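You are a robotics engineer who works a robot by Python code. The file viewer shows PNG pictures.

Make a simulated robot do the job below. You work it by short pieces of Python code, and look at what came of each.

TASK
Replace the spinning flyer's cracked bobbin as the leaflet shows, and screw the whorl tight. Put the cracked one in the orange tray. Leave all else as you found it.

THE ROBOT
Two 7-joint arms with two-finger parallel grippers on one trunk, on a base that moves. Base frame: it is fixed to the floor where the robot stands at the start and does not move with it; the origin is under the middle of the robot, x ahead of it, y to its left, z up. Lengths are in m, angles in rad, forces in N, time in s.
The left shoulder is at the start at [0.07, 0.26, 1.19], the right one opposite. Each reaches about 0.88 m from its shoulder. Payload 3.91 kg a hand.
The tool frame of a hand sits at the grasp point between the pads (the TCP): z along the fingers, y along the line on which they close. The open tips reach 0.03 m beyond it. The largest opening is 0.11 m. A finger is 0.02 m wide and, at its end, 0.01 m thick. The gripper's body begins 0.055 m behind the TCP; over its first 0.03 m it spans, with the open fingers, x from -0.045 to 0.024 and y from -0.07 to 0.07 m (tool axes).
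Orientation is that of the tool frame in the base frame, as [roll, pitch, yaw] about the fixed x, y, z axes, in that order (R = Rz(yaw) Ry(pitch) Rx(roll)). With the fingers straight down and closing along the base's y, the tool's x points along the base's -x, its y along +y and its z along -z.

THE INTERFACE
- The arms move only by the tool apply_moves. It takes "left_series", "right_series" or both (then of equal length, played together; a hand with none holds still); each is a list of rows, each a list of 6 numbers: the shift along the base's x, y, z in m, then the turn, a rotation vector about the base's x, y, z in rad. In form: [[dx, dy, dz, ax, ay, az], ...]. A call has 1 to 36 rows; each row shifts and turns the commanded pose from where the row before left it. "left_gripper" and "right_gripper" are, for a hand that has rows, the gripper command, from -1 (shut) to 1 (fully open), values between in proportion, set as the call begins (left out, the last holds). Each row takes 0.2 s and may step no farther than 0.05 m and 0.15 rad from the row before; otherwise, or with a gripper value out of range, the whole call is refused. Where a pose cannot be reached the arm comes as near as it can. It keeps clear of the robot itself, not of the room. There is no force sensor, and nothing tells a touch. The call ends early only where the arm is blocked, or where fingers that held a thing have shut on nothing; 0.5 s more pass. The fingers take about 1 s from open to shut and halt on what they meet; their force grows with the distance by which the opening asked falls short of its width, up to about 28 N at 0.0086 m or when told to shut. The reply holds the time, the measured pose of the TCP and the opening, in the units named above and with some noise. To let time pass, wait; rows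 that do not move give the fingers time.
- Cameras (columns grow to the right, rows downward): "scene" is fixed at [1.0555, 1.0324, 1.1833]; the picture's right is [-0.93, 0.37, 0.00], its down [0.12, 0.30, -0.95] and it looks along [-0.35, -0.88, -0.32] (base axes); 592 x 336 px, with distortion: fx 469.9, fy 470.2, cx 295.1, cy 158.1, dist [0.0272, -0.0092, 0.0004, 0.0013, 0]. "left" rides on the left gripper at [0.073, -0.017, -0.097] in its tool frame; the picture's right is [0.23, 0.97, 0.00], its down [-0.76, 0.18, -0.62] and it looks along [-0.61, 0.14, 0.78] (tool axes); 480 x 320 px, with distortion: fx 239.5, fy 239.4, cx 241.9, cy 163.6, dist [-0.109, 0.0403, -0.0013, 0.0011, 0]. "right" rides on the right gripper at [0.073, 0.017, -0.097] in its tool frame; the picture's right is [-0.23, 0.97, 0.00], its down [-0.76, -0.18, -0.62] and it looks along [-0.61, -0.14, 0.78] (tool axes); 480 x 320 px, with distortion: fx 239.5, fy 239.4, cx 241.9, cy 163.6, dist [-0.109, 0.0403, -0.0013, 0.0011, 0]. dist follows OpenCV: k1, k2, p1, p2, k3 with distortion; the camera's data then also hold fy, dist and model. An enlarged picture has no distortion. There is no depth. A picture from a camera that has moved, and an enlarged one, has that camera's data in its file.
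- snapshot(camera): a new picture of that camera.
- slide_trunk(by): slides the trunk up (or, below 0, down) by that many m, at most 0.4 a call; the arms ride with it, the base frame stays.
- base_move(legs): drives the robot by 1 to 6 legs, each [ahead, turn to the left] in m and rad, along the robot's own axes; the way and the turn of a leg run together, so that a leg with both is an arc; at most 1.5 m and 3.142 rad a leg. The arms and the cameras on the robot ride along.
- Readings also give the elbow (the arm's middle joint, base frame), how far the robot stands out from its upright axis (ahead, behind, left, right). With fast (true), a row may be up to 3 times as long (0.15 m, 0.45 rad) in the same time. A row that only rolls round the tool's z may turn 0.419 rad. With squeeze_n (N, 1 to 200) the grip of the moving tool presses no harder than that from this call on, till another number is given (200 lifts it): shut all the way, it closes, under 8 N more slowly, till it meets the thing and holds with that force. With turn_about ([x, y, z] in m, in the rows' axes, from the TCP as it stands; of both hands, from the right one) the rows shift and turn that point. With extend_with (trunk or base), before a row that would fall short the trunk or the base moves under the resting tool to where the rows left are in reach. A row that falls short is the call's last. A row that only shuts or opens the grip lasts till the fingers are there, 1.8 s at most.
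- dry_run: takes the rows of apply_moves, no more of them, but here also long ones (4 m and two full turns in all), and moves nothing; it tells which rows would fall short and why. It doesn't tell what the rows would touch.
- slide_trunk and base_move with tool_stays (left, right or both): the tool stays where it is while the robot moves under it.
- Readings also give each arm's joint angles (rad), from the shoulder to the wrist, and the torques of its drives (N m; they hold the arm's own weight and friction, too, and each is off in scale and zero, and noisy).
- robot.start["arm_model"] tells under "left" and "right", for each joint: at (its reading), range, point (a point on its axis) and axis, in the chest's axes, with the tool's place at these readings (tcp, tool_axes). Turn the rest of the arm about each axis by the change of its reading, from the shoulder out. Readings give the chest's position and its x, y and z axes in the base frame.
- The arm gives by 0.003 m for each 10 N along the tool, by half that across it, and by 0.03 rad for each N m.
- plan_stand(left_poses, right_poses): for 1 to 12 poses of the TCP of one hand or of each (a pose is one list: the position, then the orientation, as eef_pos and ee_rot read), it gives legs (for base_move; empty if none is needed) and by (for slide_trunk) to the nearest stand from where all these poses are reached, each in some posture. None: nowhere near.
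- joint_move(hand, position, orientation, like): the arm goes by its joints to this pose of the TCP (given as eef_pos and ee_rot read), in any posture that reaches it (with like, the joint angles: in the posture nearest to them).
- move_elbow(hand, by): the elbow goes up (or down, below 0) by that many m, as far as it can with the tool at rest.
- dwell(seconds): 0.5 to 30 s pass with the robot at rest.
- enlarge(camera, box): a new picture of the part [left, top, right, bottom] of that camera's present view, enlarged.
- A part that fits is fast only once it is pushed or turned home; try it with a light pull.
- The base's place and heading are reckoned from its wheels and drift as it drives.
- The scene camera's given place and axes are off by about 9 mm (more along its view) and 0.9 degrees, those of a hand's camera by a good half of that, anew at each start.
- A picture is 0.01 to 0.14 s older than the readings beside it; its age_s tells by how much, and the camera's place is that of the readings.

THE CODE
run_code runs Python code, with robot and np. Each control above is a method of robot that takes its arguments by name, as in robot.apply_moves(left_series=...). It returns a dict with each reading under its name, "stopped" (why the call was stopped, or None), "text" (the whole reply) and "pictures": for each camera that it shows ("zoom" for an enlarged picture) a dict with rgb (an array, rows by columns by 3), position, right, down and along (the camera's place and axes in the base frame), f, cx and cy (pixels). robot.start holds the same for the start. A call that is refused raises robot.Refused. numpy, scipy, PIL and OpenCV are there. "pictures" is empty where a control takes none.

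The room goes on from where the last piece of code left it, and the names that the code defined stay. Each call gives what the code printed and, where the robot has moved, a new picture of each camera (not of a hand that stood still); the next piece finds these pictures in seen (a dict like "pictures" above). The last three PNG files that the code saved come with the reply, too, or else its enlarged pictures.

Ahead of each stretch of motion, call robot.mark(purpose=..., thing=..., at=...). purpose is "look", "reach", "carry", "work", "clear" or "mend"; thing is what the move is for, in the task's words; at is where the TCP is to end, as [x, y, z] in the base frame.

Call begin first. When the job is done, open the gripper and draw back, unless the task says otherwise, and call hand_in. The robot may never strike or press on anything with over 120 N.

Request:
begin()

```text
The code runs in /workdir/runs/start0.
t: 0.0
left_eef_pos: [0.4539, 0.3601, 1.0654]
left_ee_rot: [-3.141, -0.002, -3.141]
left_grip_width: 0.1101
left_joint angles: [2.225, 0.88, -2.012, 2.042, -1.459, 0.394, 2.665]
left_joint torques: [16.43, -8.08, 7.19, -3.64, -0.21, -0.14, -0.11]
left_elbow: [0.2844, 0.5356, 1.3413]
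right_eef_pos: [0.3145, -0.0368, 1.092]
right_ee_rot: [3.141, -0.001, 3.141]
right_grip_width: 0.11
right_joint angles: [2.009, 0.084, -1.332, 2.302, -1.459, 0.501, -2.41]
right_joint torques: [17.24, 3.38, 5.88, -2.79, 0.09, 0.0, -0.12]
right_elbow: [0.412, -0.2622, 1.3569]
trunk travel left (down, up): [-0.7, 0.24]
robot x, y, heading: [-0.0028, 0.0012, 0.001]
stands out: [0.505, 0.284, 0.611, 0.34]
chest position: [0.0006, -0.0006, 1.1896]
chest axes: [[1.0, 0.0, -0.0002], [0.0, 1.0, -0.0002], [0.0002, 0.0002, 1.0]]
at 0 s; pictures: scene, right, left
```

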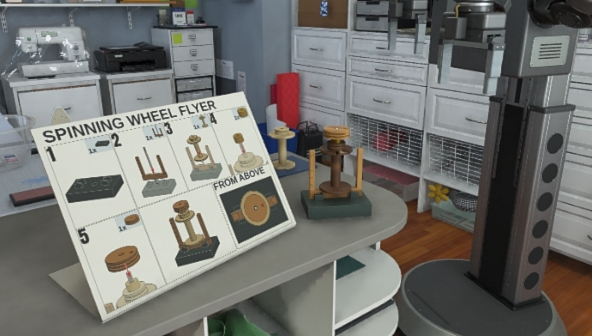

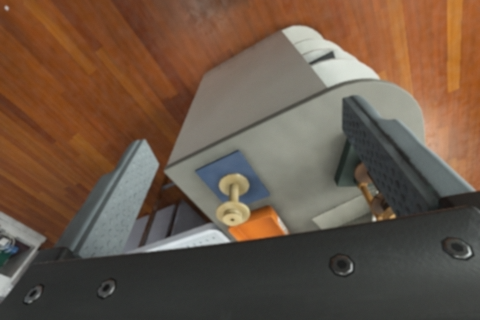

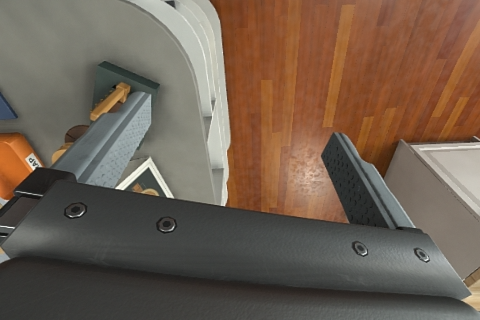

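```python
from PIL import Image
import cv2
print(robot.start.keys())
def save(p,name):
    Image.fromarray(p['rgb']).save(name)
for i,box in enumerate([[20,85,170,220],[120,80,290,210],[60,190,220,325]]):
    r=robot.enlarge(camera='scene',box=box)
    print(r['text'])
    p=r['pictures']['zoom']; print(p['rgb'].shape,{k:v for k,v in p.items() if k!='rgb'})
    save(p,f'z{i}.png')
```

```text
dict_keys(['stopped', 'text', 't', 'left_eef_pos', 'left_ee_rot', 'left_grip_width', 'left_joint angles', 'left_joint torques', 'left_elbow', 'right_eef_pos', 'right_ee_rot', 'right_grip_width', 'right_joint angles', 'right_joint torques', 'right_elbow', 'trunk travel left (down, up)', 'robot x, y, heading', 'stands out', 'chest position', 'chest axes', 'pictures', 'arm_model'])
2.48 times; it has an f, cx and cy of its own
(335, 592, 3) {'position': array([1.0555, 1.0324, 1.1833]), 'right': array([-0.9276,  0.3735,  0.    ]), 'down': array([ 0.1195,  0.2969, -0.9474]), 'along': array([-0.3538, -0.8788, -0.3201]), 'f': 1167.4, 'cx': 781.7, 'cy': 181.1, 'age_s': 0.097}
2.58 times; it has an f, cx and cy of its own
(335, 592, 3) {'position': array([1.0555, 1.0324, 1.1833]), 'right': array([-0.9276,  0.3735,  0.    ]), 'down': array([ 0.1195,  0.2969, -0.9474]), 'along': array([-0.3538, -0.8788, -0.3201]), 'f': 1211.3, 'cx': 527.7, 'cy': 200.9, 'age_s': 0.097}
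2.49 times; it has an f, cx and cy of its own
(335, 592, 3) {'position': array([1.0555, 1.0324, 1.1833]), 'right': array([-0.9276,  0.3735,  0.    ]), 'down': array([ 0.1195,  0.2969, -0.9474]), 'along': array([-0.3538, -0.8788, -0.3201]), 'f': 1168.9, 'cx': 680.2, 'cy': -78.8, 'age_s': 0.097}
at 0 s; pictures: z0.png, z1.png, z2.png
```

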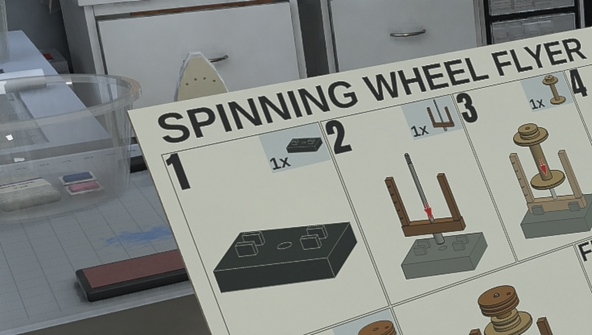

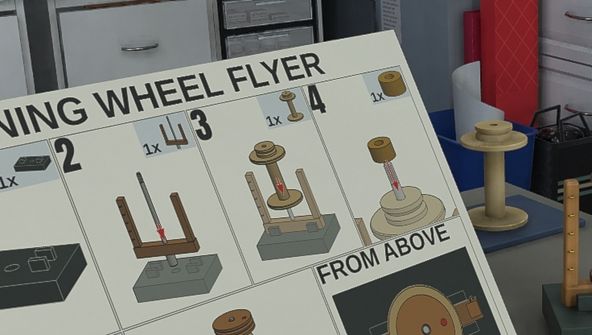

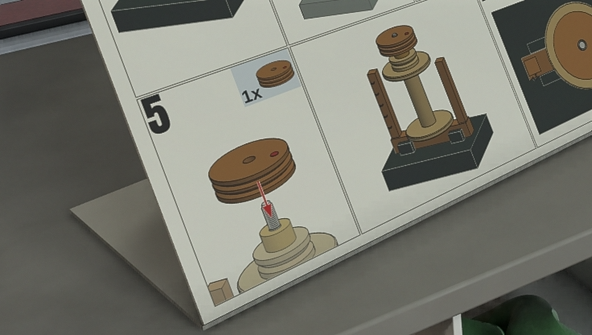

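```python
def Z(box,name,cam='scene',up=2):
    r=robot.enlarge(camera=cam,box=box)
    p=r['pictures']['zoom']
    im=Image.fromarray(p['rgb']); im=im.resize((im.width*up,im.height*up),Image.LANCZOS); im.save(name)
    print(name,p['rgb'].shape,p['f'],p['cx'],p['cy'])
    return p
a=Z([260,115,440,225],'z0.png')
b=Z([290,118,390,174],'z1.png')
c=Z([290,167,390,223],'z2.png')
```

```text
z0.png (335, 592, 3) 1430.9 129.6 131.2
z1.png (335, 592, 3) 2785.1 30.3 239.0
z2.png (335, 592, 3) 2785.1 30.3 -51.3
at 0 s; pictures: z0.png, z1.png, z2.png
```

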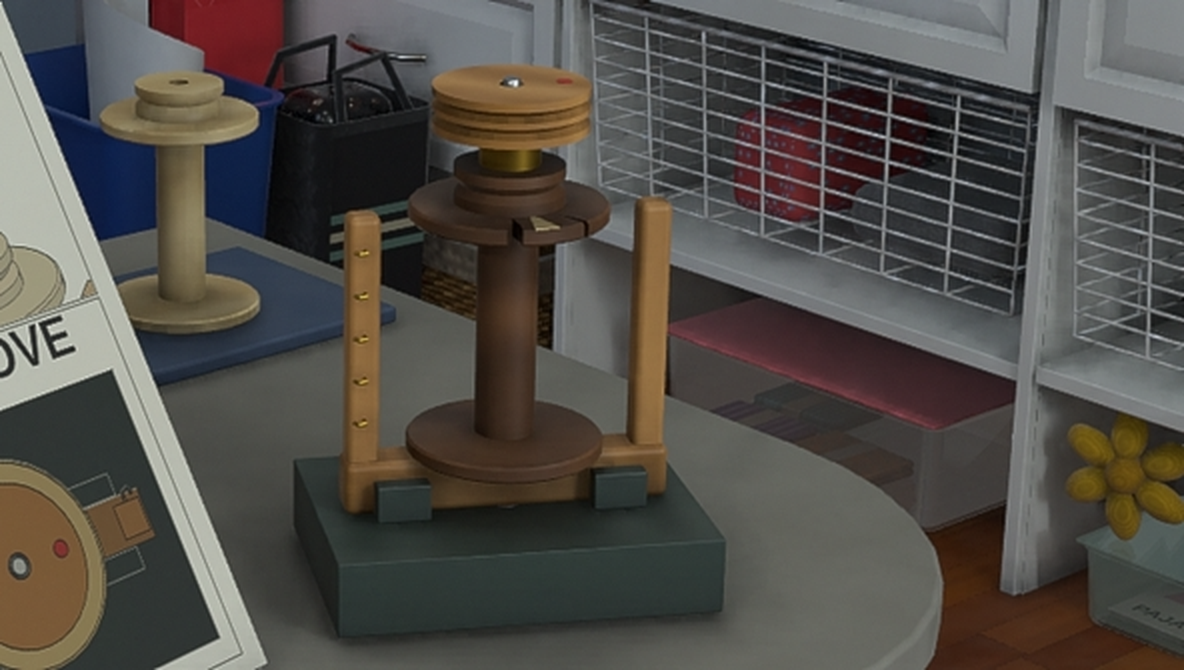

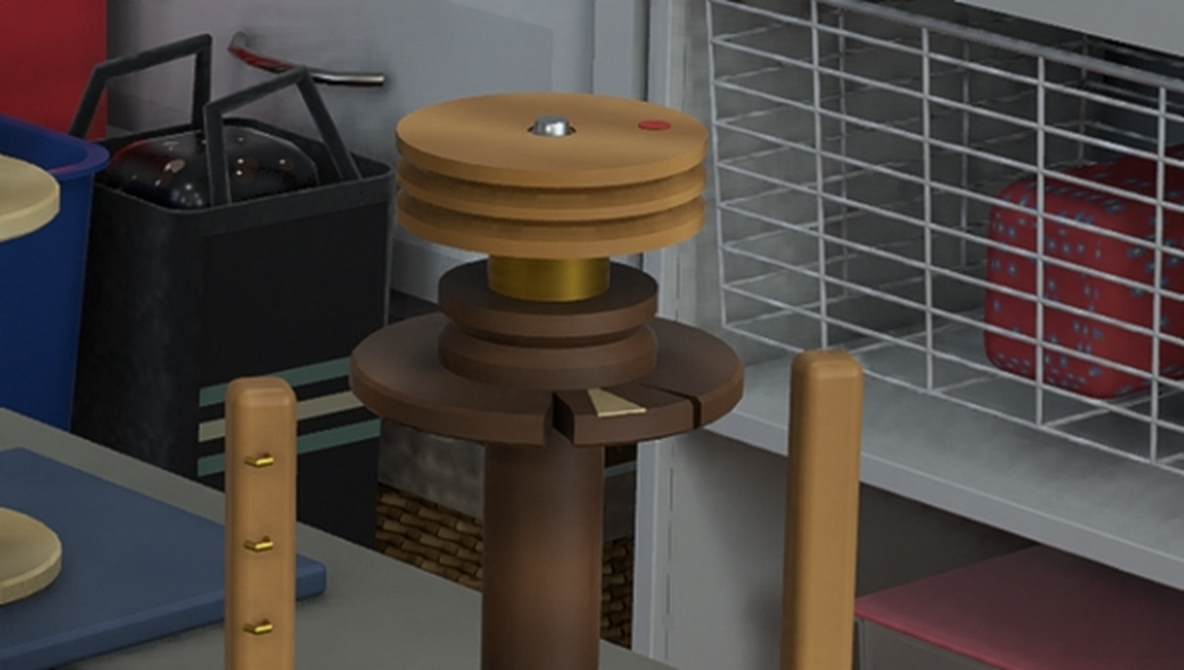

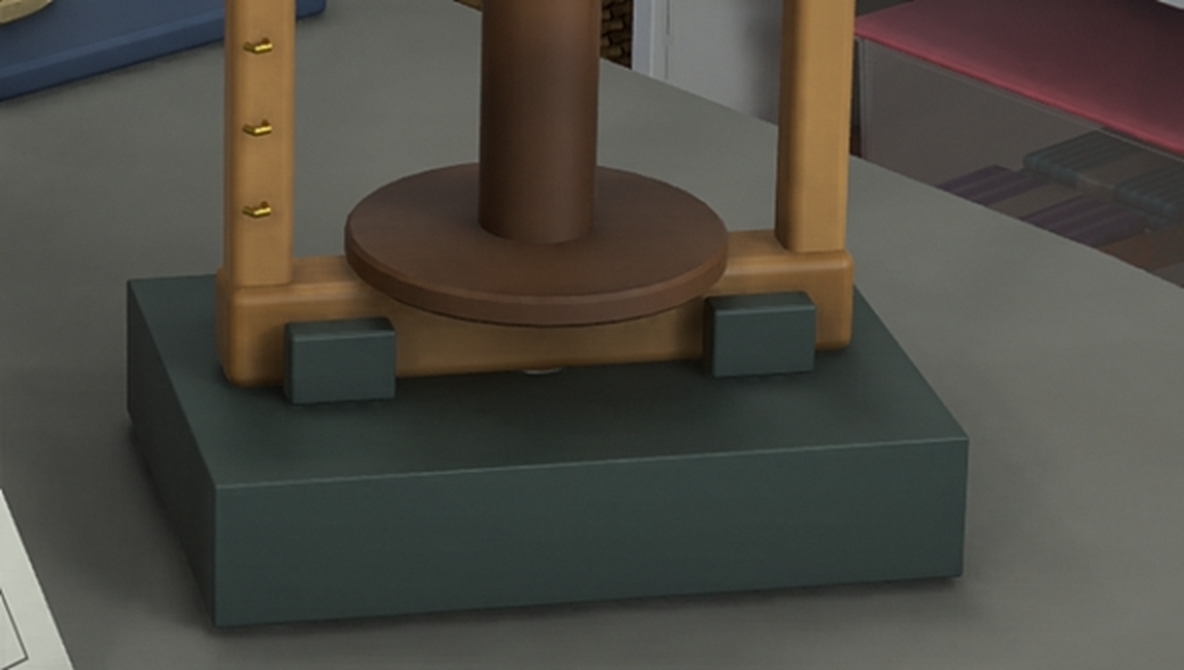

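```python
Z([175,105,275,180],'z0.png')
Z([70,235,180,315],'z1.png')
Z([190,165,305,250],'z2.png')
```

```text
z0.png (335, 592, 3) 2098.9 608.7 236.7
z1.png (335, 592, 3) 1970.7 1006.4 -320.4
z2.png (335, 592, 3) 1851.6 483.2 -27.0
at 0 s; pictures: z0.png, z1.png, z2.png
```

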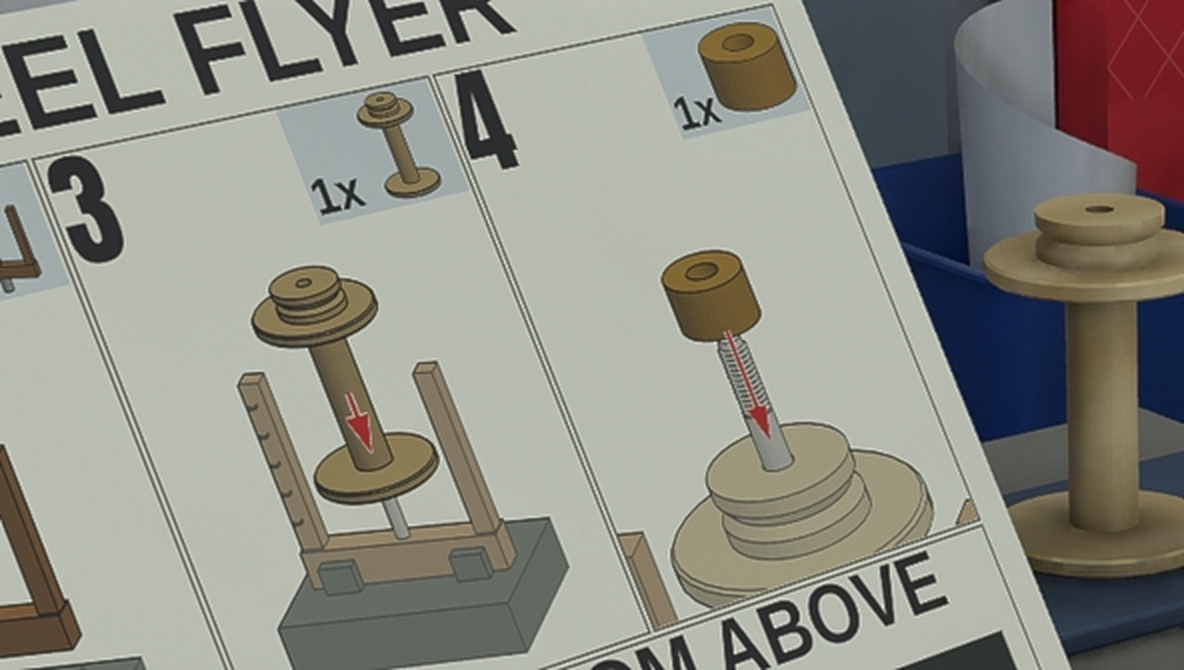

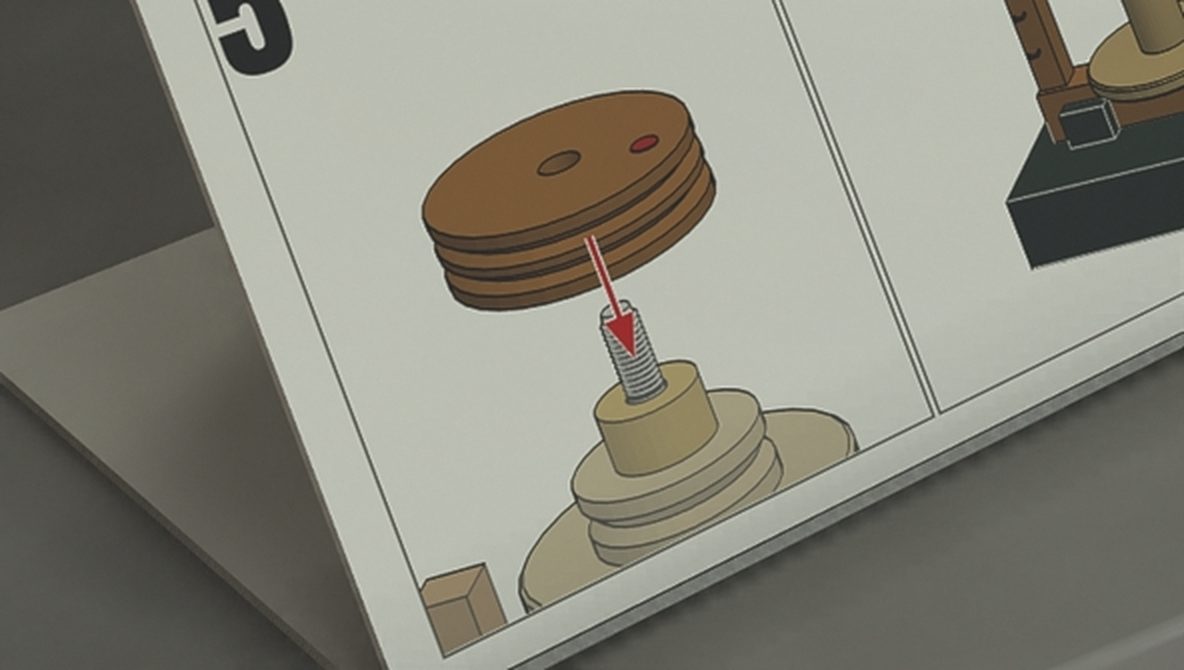

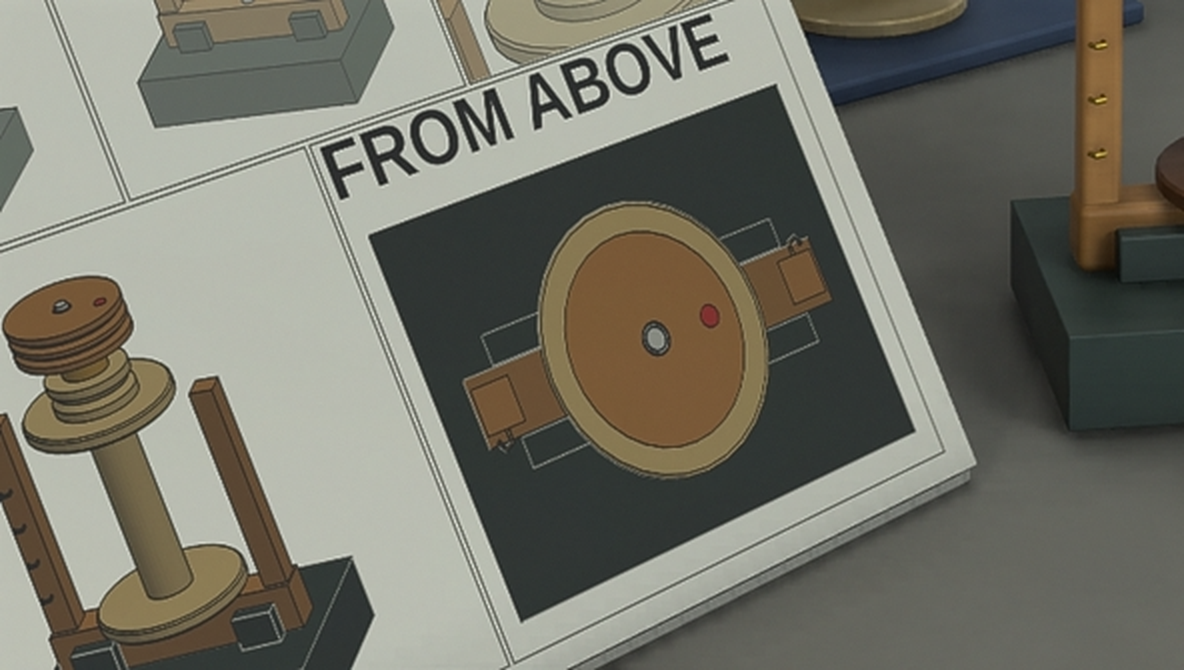

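```python
Z([110,260,150,290],'z0.png',up=3)
Z([140,60,430,260],'z1.png',cam='right')
Z([0,30,240,220],'z2.png',cam='left')
print(robot.start['arm_model'])
for k,p in robot.start['pictures'].items(): print(k,{kk:v for kk,v in p.items() if kk!='rgb'})
```

```text
z0.png (335, 592, 3) 5253.3 2135.8 -1133.0
z1.png (320, 480, 3) 358.7 168.9 165.1
z2.png (320, 480, 3) 373.6 414.1 224.0
{'left': {'at': [2.22547, 0.87947, -2.01306, 2.04273, -1.45997, 0.39427, 2.66442], 'range': [[-1.15192, 2.96706], [-0.40143, 2.56563], [-2.56563, 2.56563], [0.03491, 2.51327], [-1.46608, 1.46608], [-2.00713, 2.00713], [-3.00197, 3.00197]], 'point': [[0.0698, 0.1876, 0.0001], [0.0698, 0.26, 0.0001], [0.1272, 0.3474, 0.0442], [0.2864, 0.5336, 0.1497], [0.4265, 0.3463, 0.1381], [0.453, 0.36, 0.0665], [0.453, 0.36, 0.0115]], 'axis': [[0.0, -1.0, -0.0002], [-0.609, -0.0001, 0.7932], [-0.5057, -0.7703, -0.3884], [0.2888, 0.2731, -0.9176], [-0.82, -0.4241, -0.3843], [-0.4592, 0.8884, -0.0007], [-0.0006, 0.0005, 1.0]], 'slides': [False, False, False, False, False, False, False], 'tcp': [0.4531, 0.3599, -0.1235], 'tool_axes': [[-1.0, 0.0002, -0.0006], [0.0002, 1.0, -0.0005], [0.0006, -0.0005, -1.0]]}, 'right': {'at': [2.008, 0.0829, -1.33169, 2.30244, -1.45997, 0.50073, -2.41117], 'range': [[-1.15192, 2.96706], [-0.40143, 2.56563], [-2.56563, 2.56563], [0.03491, 2.51327], [-1.46608, 1.46608], [-2.00713, 2.00713], [-3.00197, 3.00197]], 'point': [[0.0698, -0.188, 0.0001], [0.0698, -0.2603, 0.0], [0.1723, -0.2698, 0.048], [0.4106, -0.2617, 0.1675], [0.2861, -0.0635, 0.1599], [0.3138, -0.0387, 0.0919], [0.3139, -0.0387, 0.0369]], 'axis': [[0.0, -1.0, -0.0002], [0.4236, 0.0001, -0.9058], [0.9027, -0.0829, 0.4222], [-0.4293, -0.2362, 0.8717], [0.6534, 0.5852, 0.4803], [-0.6672, 0.7449, 0.0001], [0.0001, 0.0003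, -1.0]], 'slides': [False, False, False, False, False, False, False], 'tcp': [0.3139, -0.0386, -0.0981], 'tool_axes': [[-1.0, 0.0, -0.0001], [0.0, 1.0, 0.0003], [0.0001, 0.0003, -1.0]]}}
scene {'position': array([1.0555, 1.0324, 1.1833]), 'right': array([-0.9276,  0.3735,  0.    ]), 'down': array([ 0.1195,  0.2969, -0.9474]), 'along': array([-0.3538, -0.8788, -0.3201]), 'f': 469.9, 'cx': 295.1, 'cy': 158.1, 'fy': 470.2, 'dist': array([ 0.0272, -0.0092,  0.0004,  0.0013,  0.    ]), 'model': 'radial', 'age_s': 0.097}
right {'position': array([ 0.242 , -0.0211,  1.1895]), 'right': array([2.271e-01, 9.738e-01, 1.000e-04]), 'down': array([ 0.7614, -0.1776,  0.6234]), 'along': array([ 0.6071, -0.1416, -0.782 ]), 'f': 239.5, 'cx': 241.9, 'cy': 163.6, 'fy': 239.4, 'dist': array([-0.109 ,  0.0403, -0.0013,  0.0011,  0.    ]), 'model': 'radial', 'age_s': 0.115}
left {'position': array([0.3812, 0.3436, 1.1629]), 'right': array([-0.2267,  0.974 , -0.0022]), 'down': array([0.7614, 0.1787, 0.6232]), 'along': array([ 0.6073,  0.1396, -0.7821]), 'f': 239.5, 'cx': 241.9, 'cy': 163.6, 'fy': 239.4, 'dist': array([-0.109 ,  0.0403, -0.0013,  0.0011,  0.    ]), 'model': 'radial', 'age_s': 0.101}
at 0 s; pictures: z0.png, z1.png, z2.png
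```

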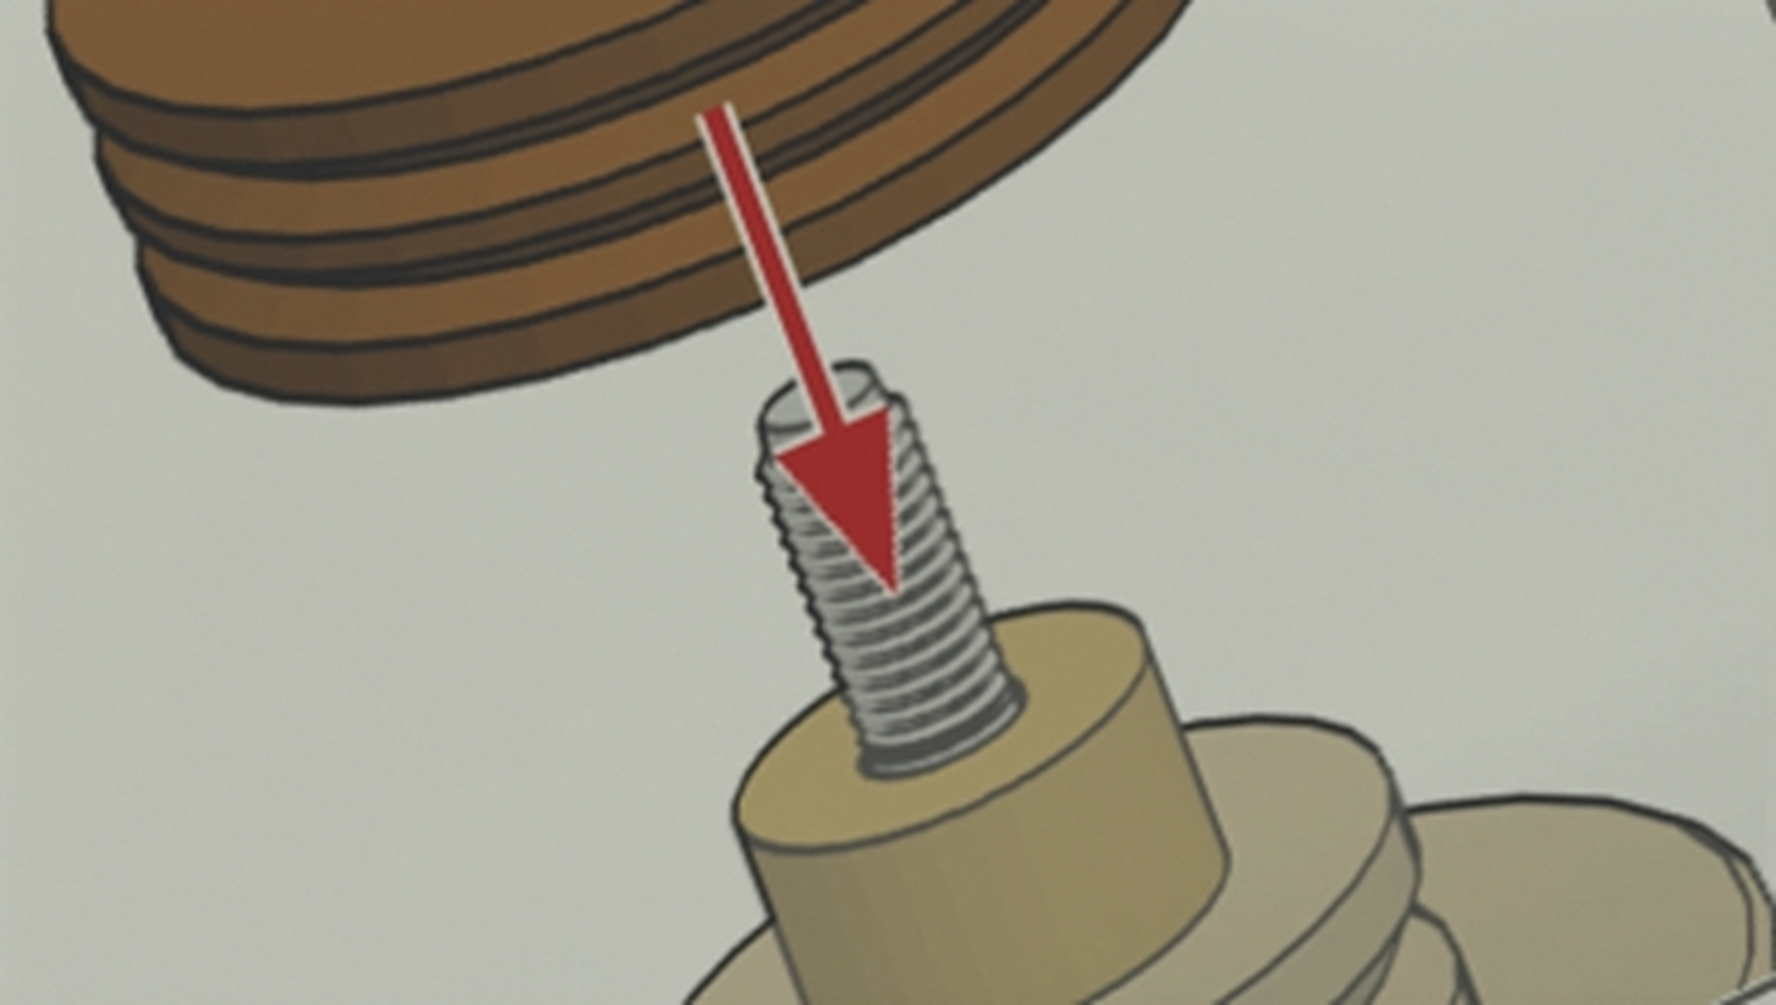

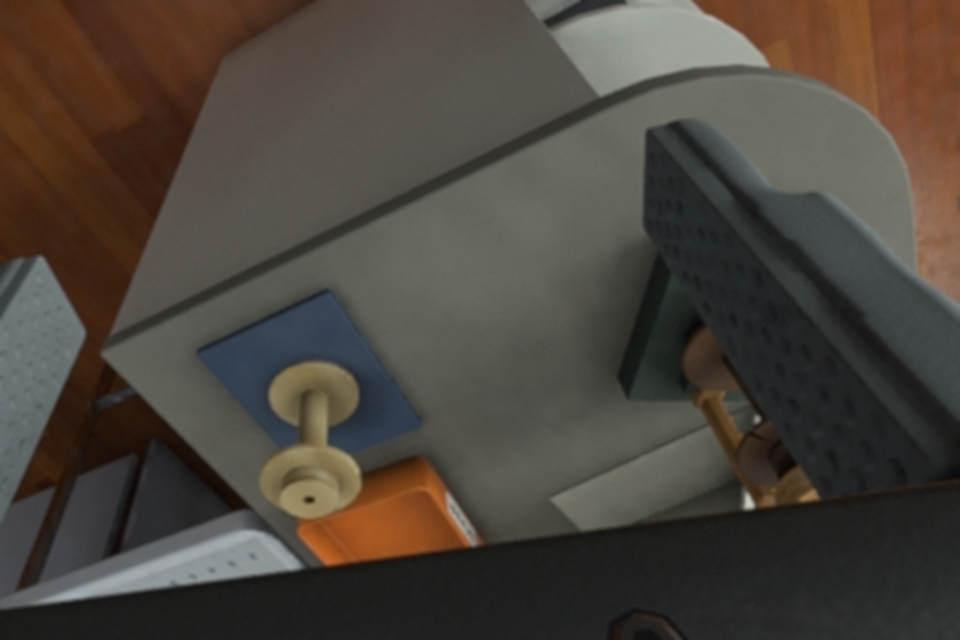

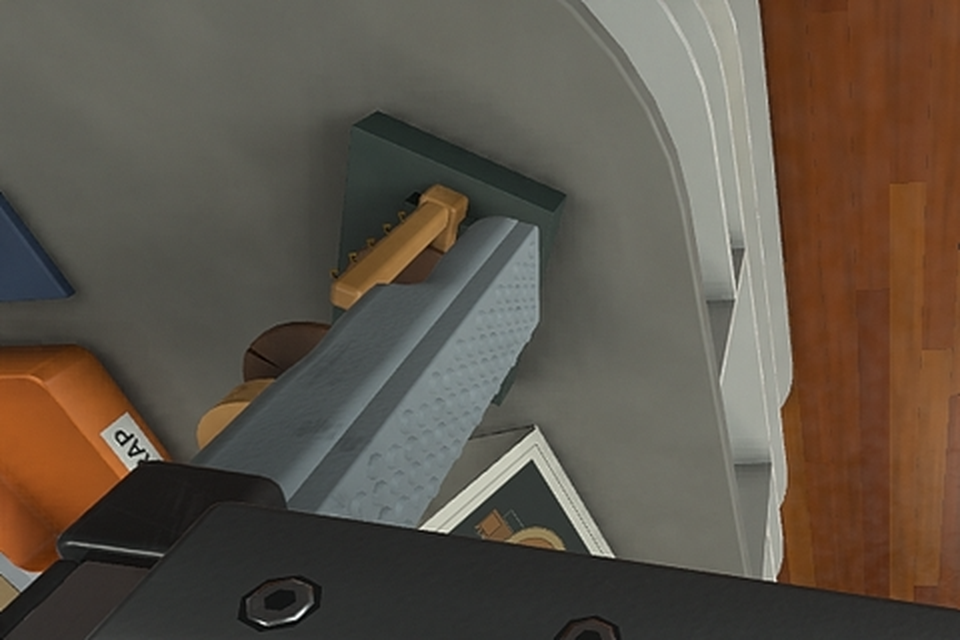

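```python
from scipy.spatial.transform import Rotation as Rot
from scipy.optimize import least_squares
from PIL import ImageDraw
def ray(p,u,v):
    if 'dist' in p and p['dist'] is not None:
        K=np.array([[p['f'],0,p['cx']],[0,p.get('fy',p['f']),p['cy']],[0,0,1]])
        x,y=cv2.undistortPoints(np.array([[[u,v]]],float),K,np.array(p['dist']))[0,0]
    else:
        x=(u-p['cx'])/p['f']; y=(v-p['cy'])/p['f']
    d=x*np.array(p['right'])+y*np.array(p['down'])+np.array(p['along'])
    return np.array(p['position']),d/np.linalg.norm(d)
def proj(p,X):
    X=np.atleast_2d(X)-p['position']
    c=np.stack([X@p['right'],X@p['down'],X@p['along']],1)
    if 'dist' in p and p['dist'] is not None:
        K=np.array([[p['f'],0,p['cx']],[0,p.get('fy',p['f']),p['cy']],[0,0,1]])
        return cv2.projectPoints(c,np.zeros(3),np.zeros(3),K,np.array(p['dist']))[0][:,0]
    return np.stack([p['cx']+p['f']*c[:,0]/c[:,2],p['cy']+p['f']*c[:,1]/c[:,2]],1)
def tri(*rays):
    A=np.zeros((3,3));b=np.zeros(3)
    for o,d in rays:
        M=np.eye(3)-np.outer(d,d);A+=M;b+=M@o
    X=np.linalg.solve(A,b)
    return X,[np.linalg.norm(np.cross(X-o,d)) for o,d in rays]
def onz(p,u,v,z):
    o,d=ray(p,u,v); return o+d*(z-o[2])/d[2]
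def show(p,name,up=2,grid=50,pts=None):
    im=Image.fromarray(p['rgb']); im=im.resize((im.width*up,im.height*up),Image.LANCZOS)
    d=ImageDraw.Draw(im)
    if pts is not None:
        for u,v in pts:
            x=(u+.5)*up-.5;y=(v+.5)*up-.5
            d.ellipse([x-1,y-1,x+1,y+1],fill=(255,0,255))
    im.save(name)
def ZZ(cam,box): return robot.enlarge(camera=cam,box=box)['pictures']['zoom']
np.set_printoptions(precision=4,suppress=True)
s_new=ZZ('scene',[235,120,335,176]); show(s_new,'z0.png')
r_new=ZZ('right',[180,145,300,235]); show(r_new,'z1.png')
l_base=ZZ('left',[60,50,180,130]); show(l_base,'z2.png')
s_top=b; s_bot=c
```

```text
at 0 s; pictures: z0.png, z1.png, z2.png
```

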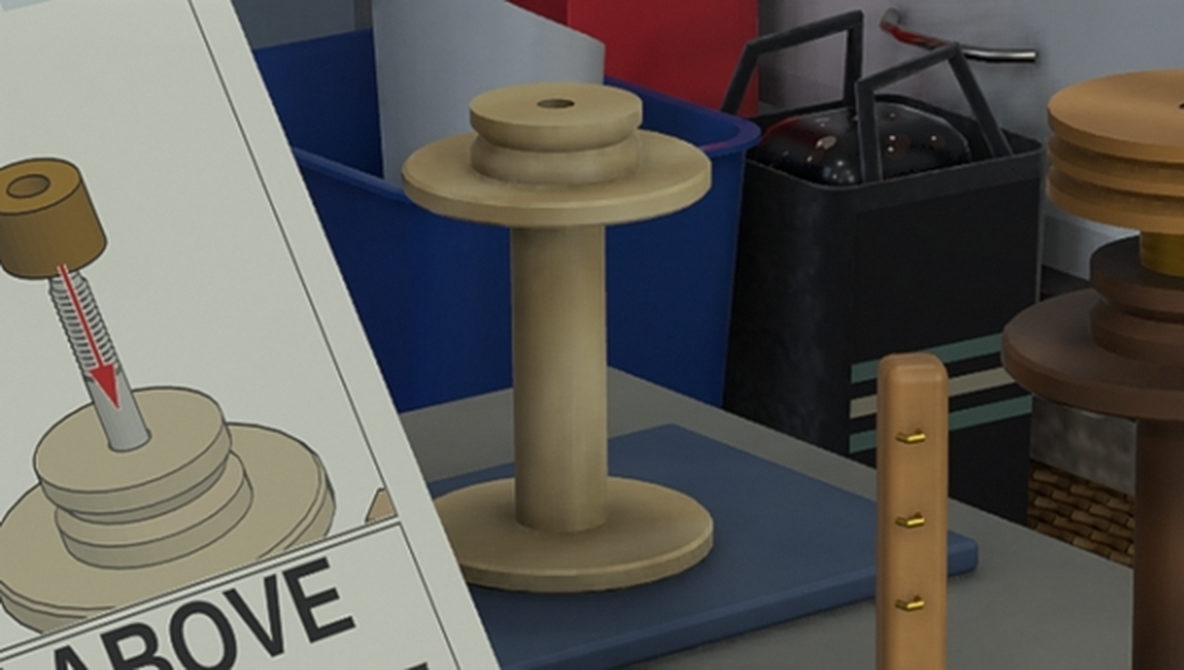

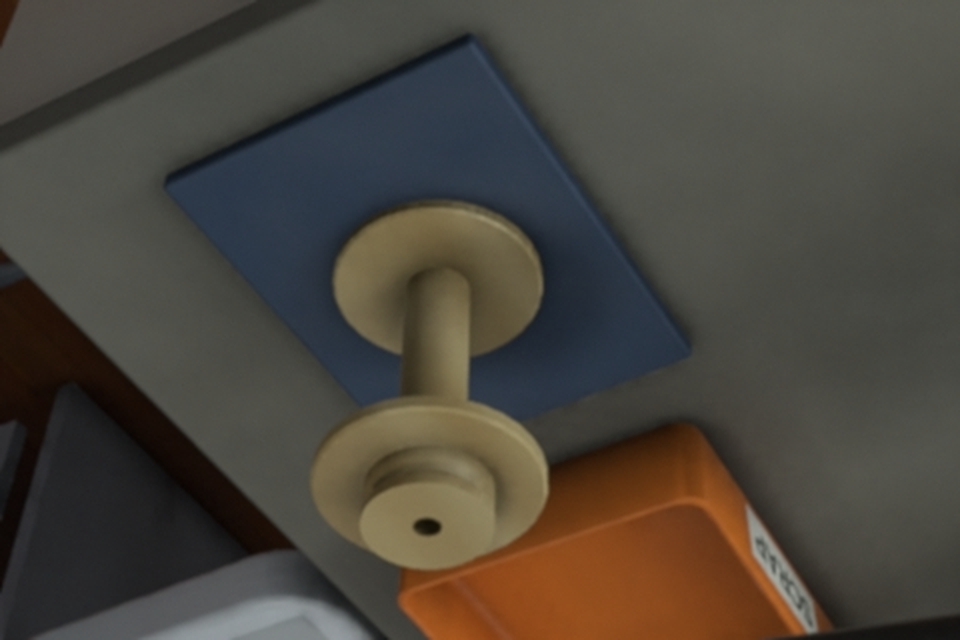

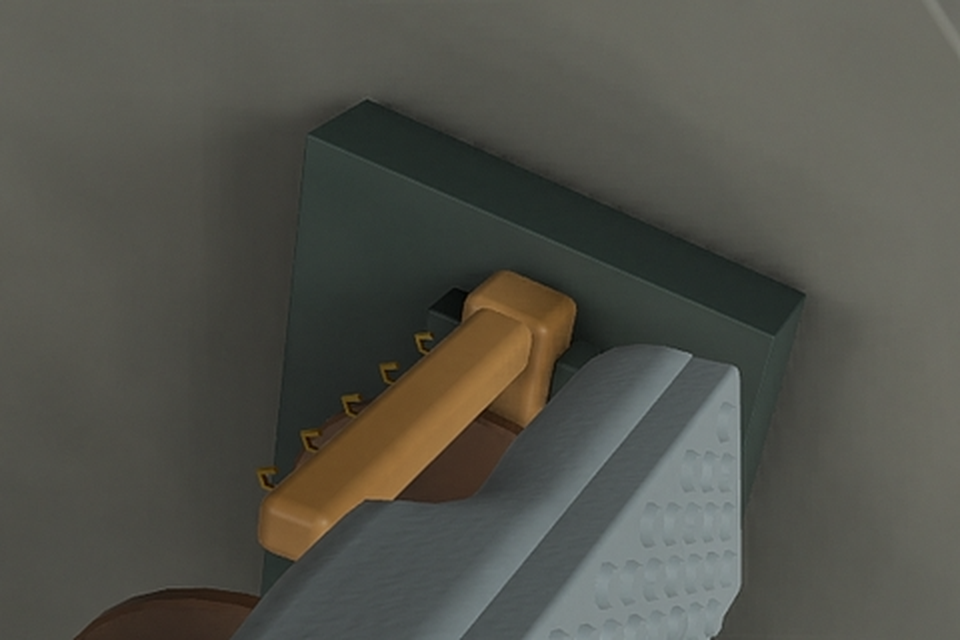

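```python
def r2(p,x,y,up=2): return ray(p,(x+.5)/up-.5,(y+.5)/up-.5)
def z2(p,x,y,z,up=2): return onz(p,(x+.5)/up-.5,(y+.5)/up-.5,z)
print('new top',tri(r2(s_new,555,103),r2(r_new,427,526)))
print('mat corner',tri(r2(s_new,672,424),r2(r_new,166,184)))
print('mat corner2',tri(r2(s_new,977,545),r2(r_new,471,38)))
print('base top corner',tri(r2(s_bot,968,437),r2(l_base,774,337)))
print('base bot corner',tri(r2(s_bot,962,575),r2(l_base,805,295)))
print('arm top',tri(r2(s_top,827,356),r2(l_base,292,528)))
```

```text
new top (array([ 0.6328, -0.1305,  0.8586]), [np.float64(0.009815822846425524), np.float64(0.009815822846425308)])
mat corner (array([ 0.5727, -0.2107,  0.7472]), [np.float64(0.008648080814133319), np.float64(0.008648080814133492)])
mat corner2 (array([ 0.5397, -0.0959,  0.7462]), [np.float64(0.006712831676587313), np.float64(0.0067128316765872505)])
base top corner (array([0.5602, 0.2351, 0.7697]), [np.float64(0.003003683131532127), np.float64(0.0030036831315320613)])
base bot corner (array([0.5602, 0.2349, 0.7423]), [np.float64(0.0033453768273952666), np.float64(0.003345376827395178)])
arm top (array([0.5645, 0.1824, 0.8806]), [np.float64(0.0027366647844378074), np.float64(0.0027366647844378604)])
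at 0 s; pictures: none, as the robot has not moved
```

```python
s_gl=ZZ('scene',[420,45,520,101]); show(s_gl,'z0.png')
s_gr=ZZ('scene',[360,5,460,61]); show(s_gr,'z1.png')
s_g=ZZ('scene',[350,0,592,137]); show(s_g,'z2.png')
```

```text
at 0 s; pictures: z0.png, z1.png, z2.png
```

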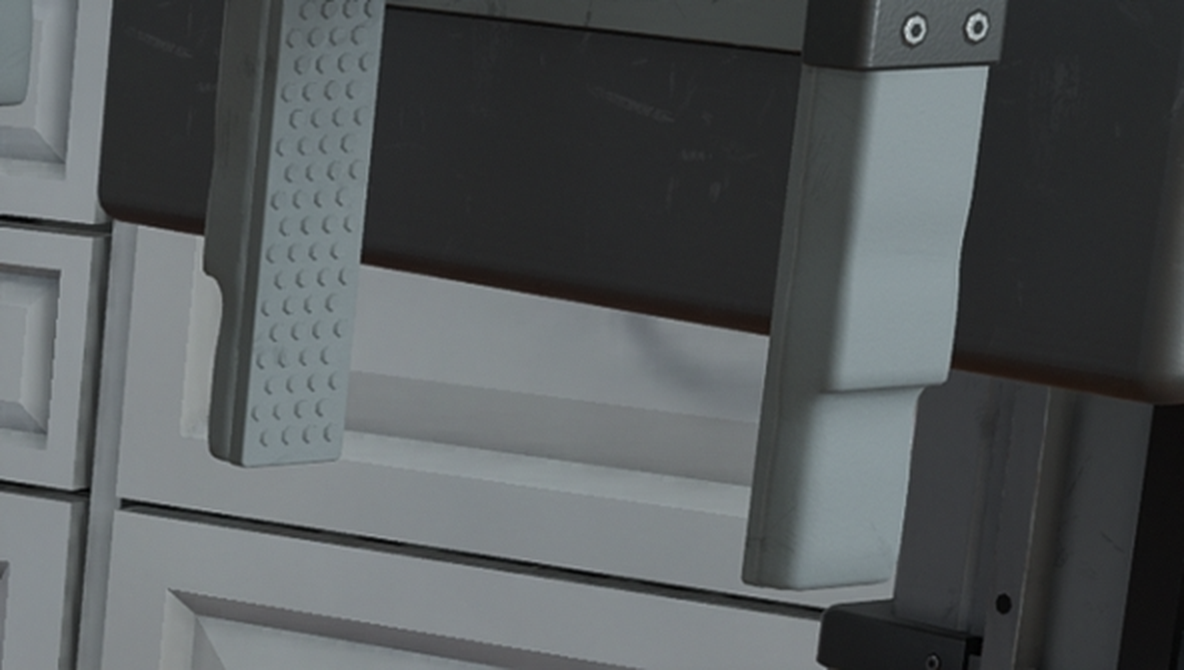

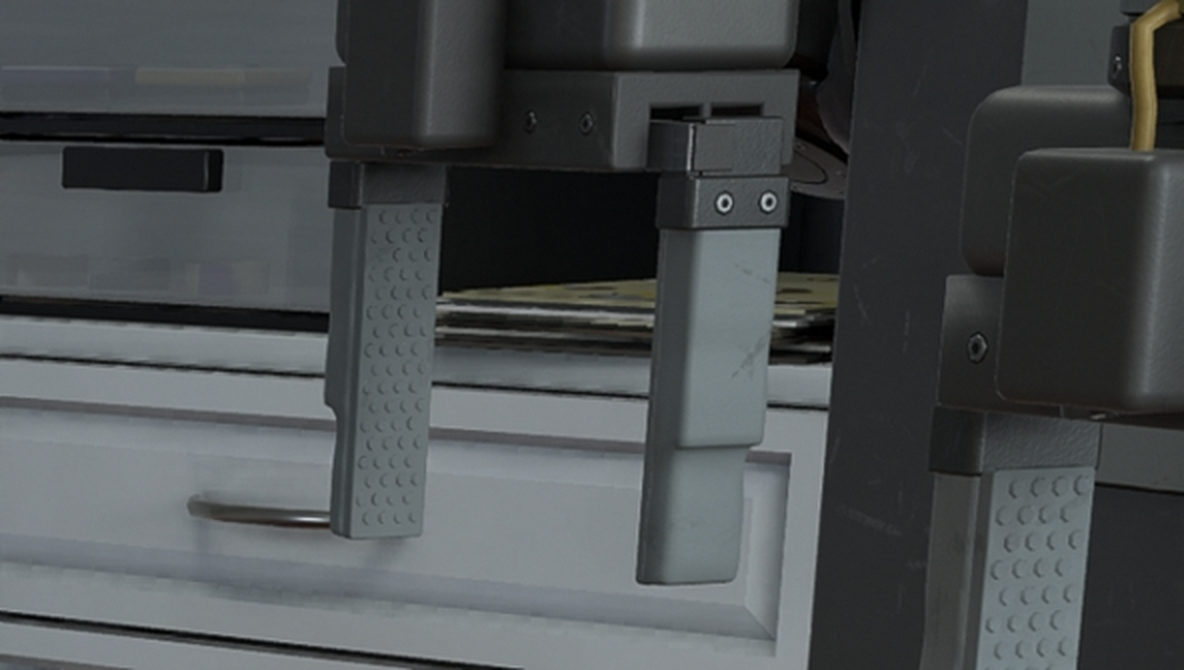

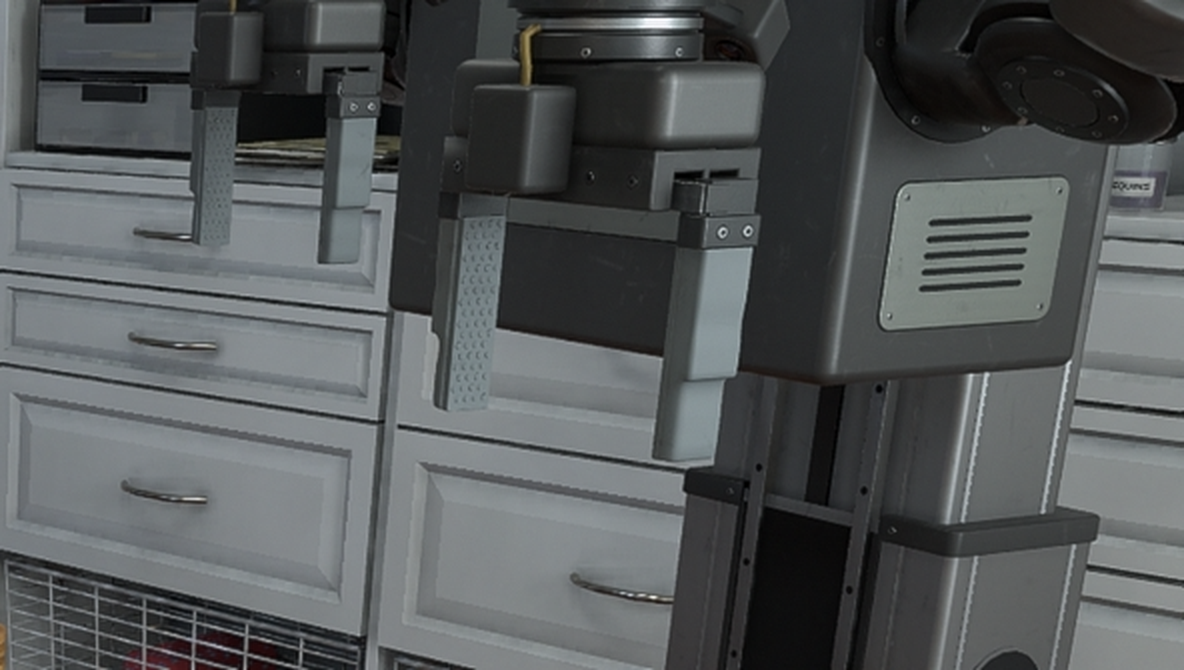

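```python
l_f1=ZZ('left',[50,80,200,200]); show(l_f1,'z0.png',up=3)
l_f2=ZZ('left',[290,120,440,240]); show(l_f2,'z1.png',up=3)
l_full=ZZ('left',[0,0,480,320]); show(l_full,'z2.png',up=2)
for p in (l_f1,l_f2,l_full,l_base): print(p['position'],p['along'],p['f'],p['cx'],p['cy'])
```

```text
[0.3812 0.3436 1.1629] [ 0.6073  0.1396 -0.7821] 597.7 548.9 222.5
[0.3812 0.3436 1.1629] [ 0.6073  0.1396 -0.7821] 598.5 -84.7 115.1
[0.3812 0.3436 1.1629] [ 0.6073  0.1396 -0.7821] 222.2 242.9 162.5
[0.3812 0.3436 1.1629] [ 0.6073  0.1396 -0.7821] 866.6 706.0 440.9
at 0 s; pictures: z0.png, z1.png, z2.png
```

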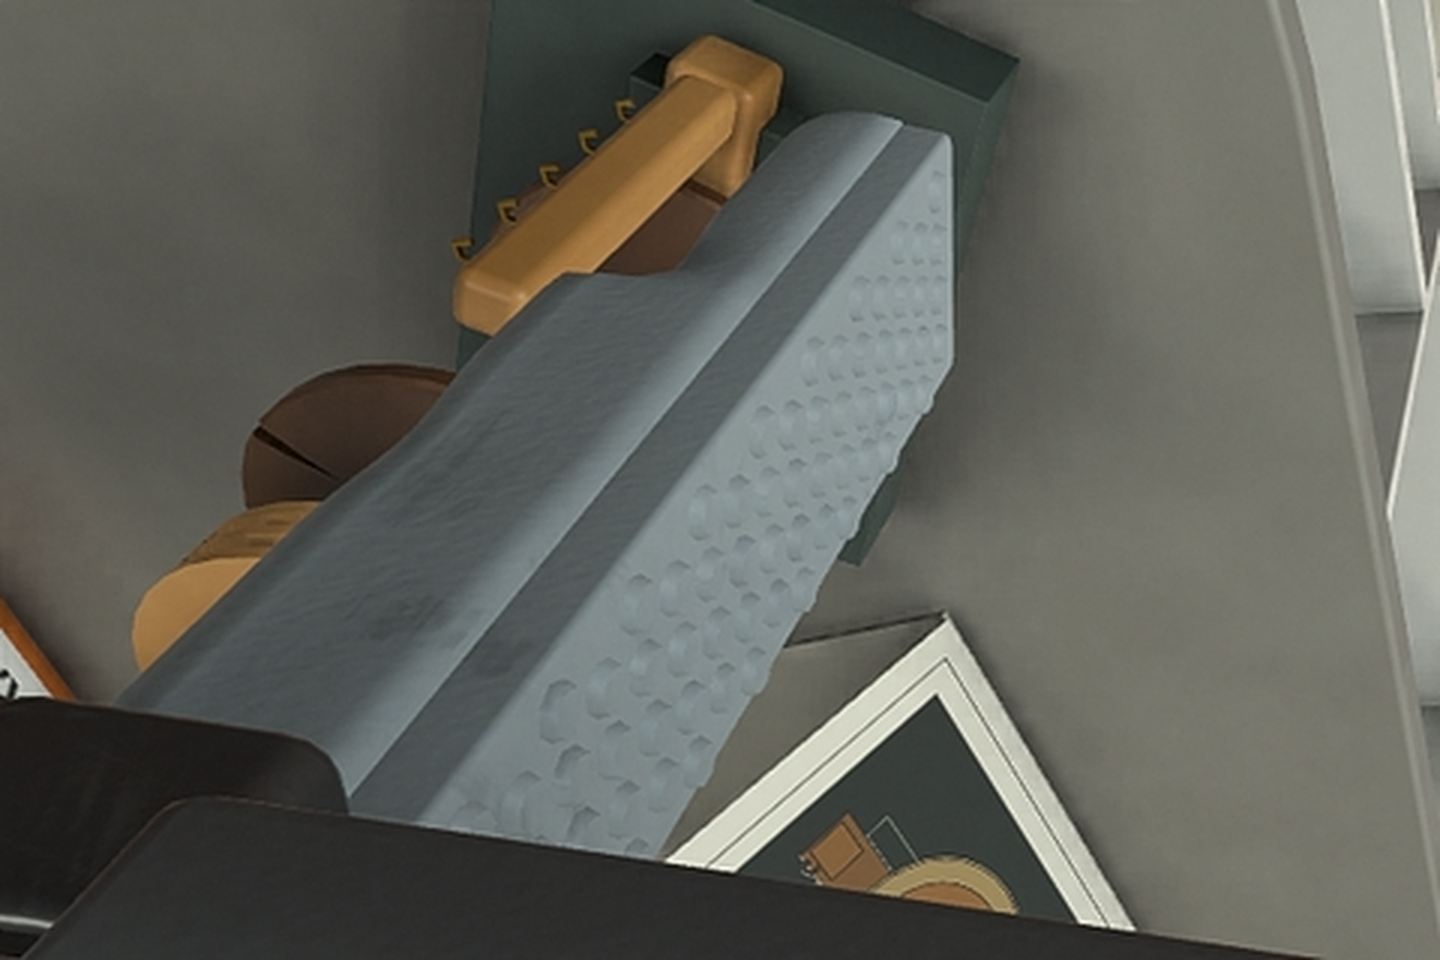

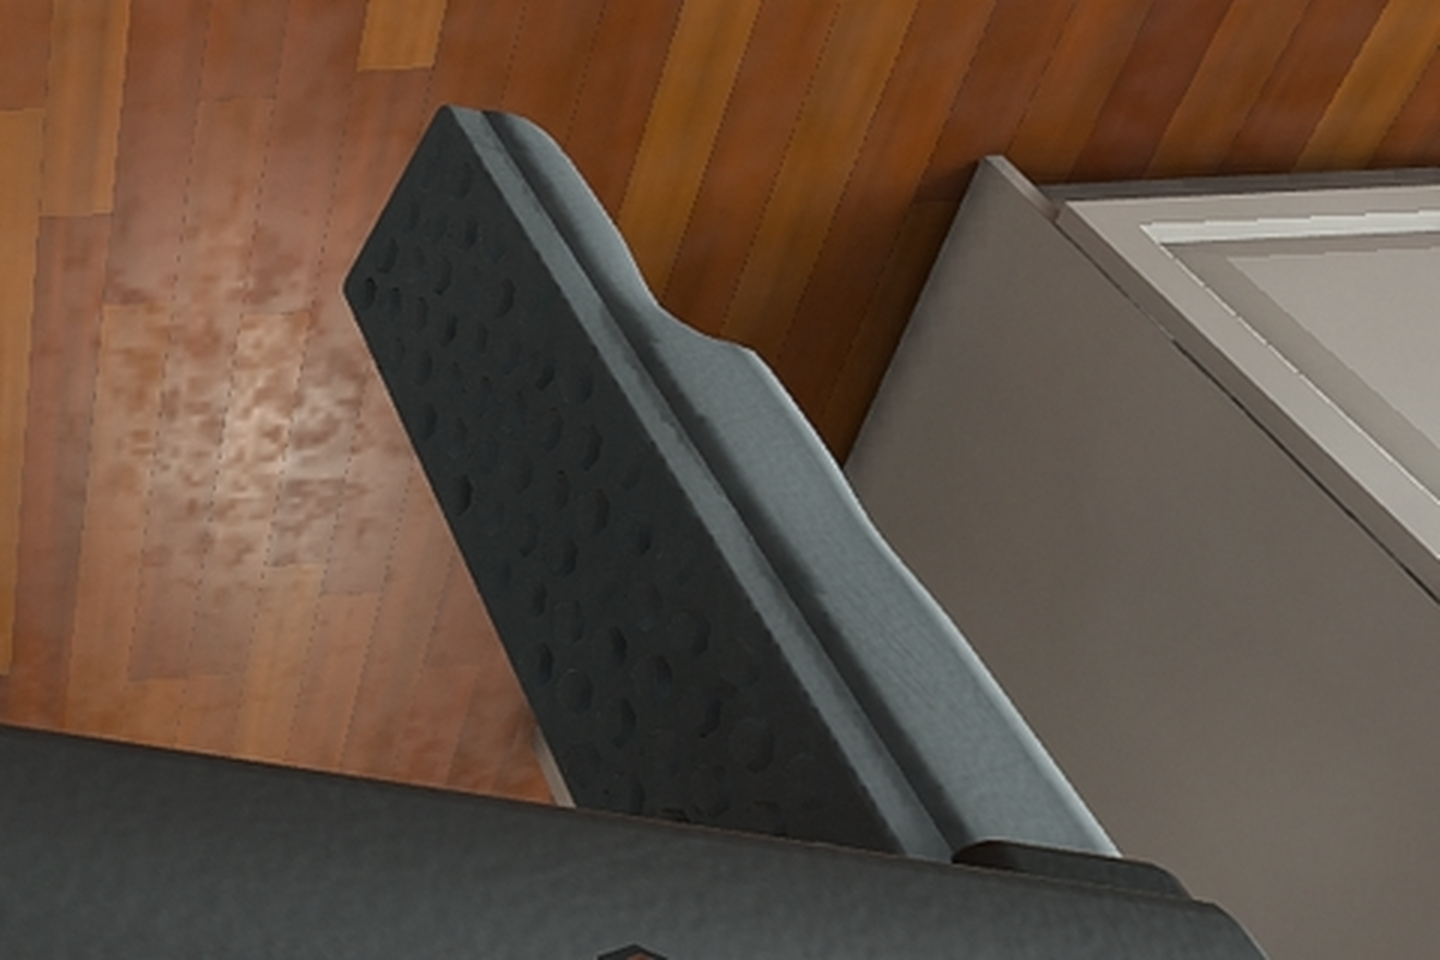

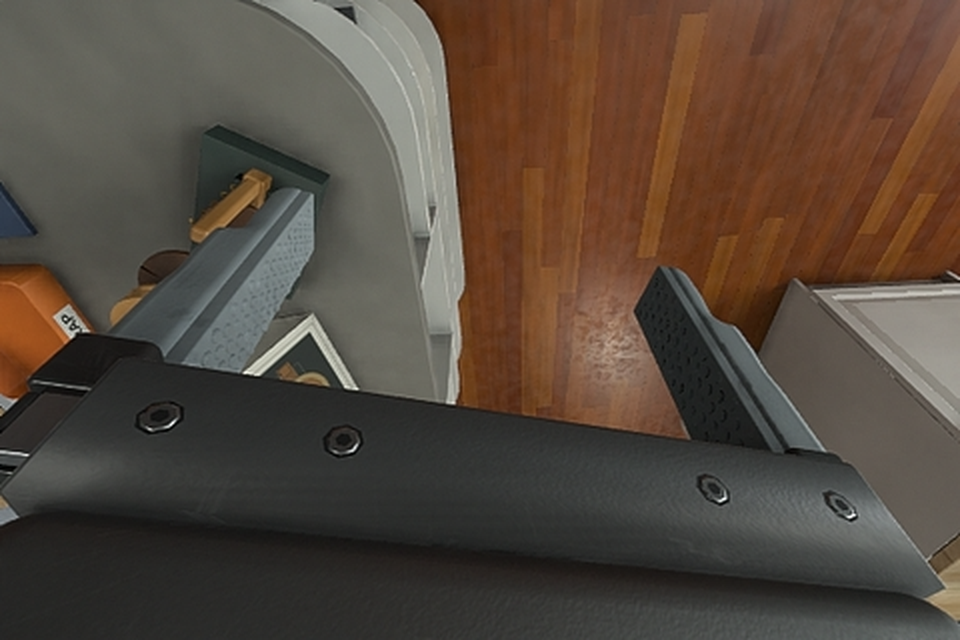

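```python
r_f1=ZZ('right',[40,120,190,250]); show(r_f1,'z0.png',up=3)
r_f2=ZZ('right',[290,85,440,235]); show(r_f2,'z1.png',up=3)
l_m=ZZ('left',[0,80,110,205]); show(l_m,'z2.png',up=2)
s_leaf=ZZ('scene',[190,165,305,250])
```

```text
at 0 s; pictures: z0.png, z1.png, z2.png
```

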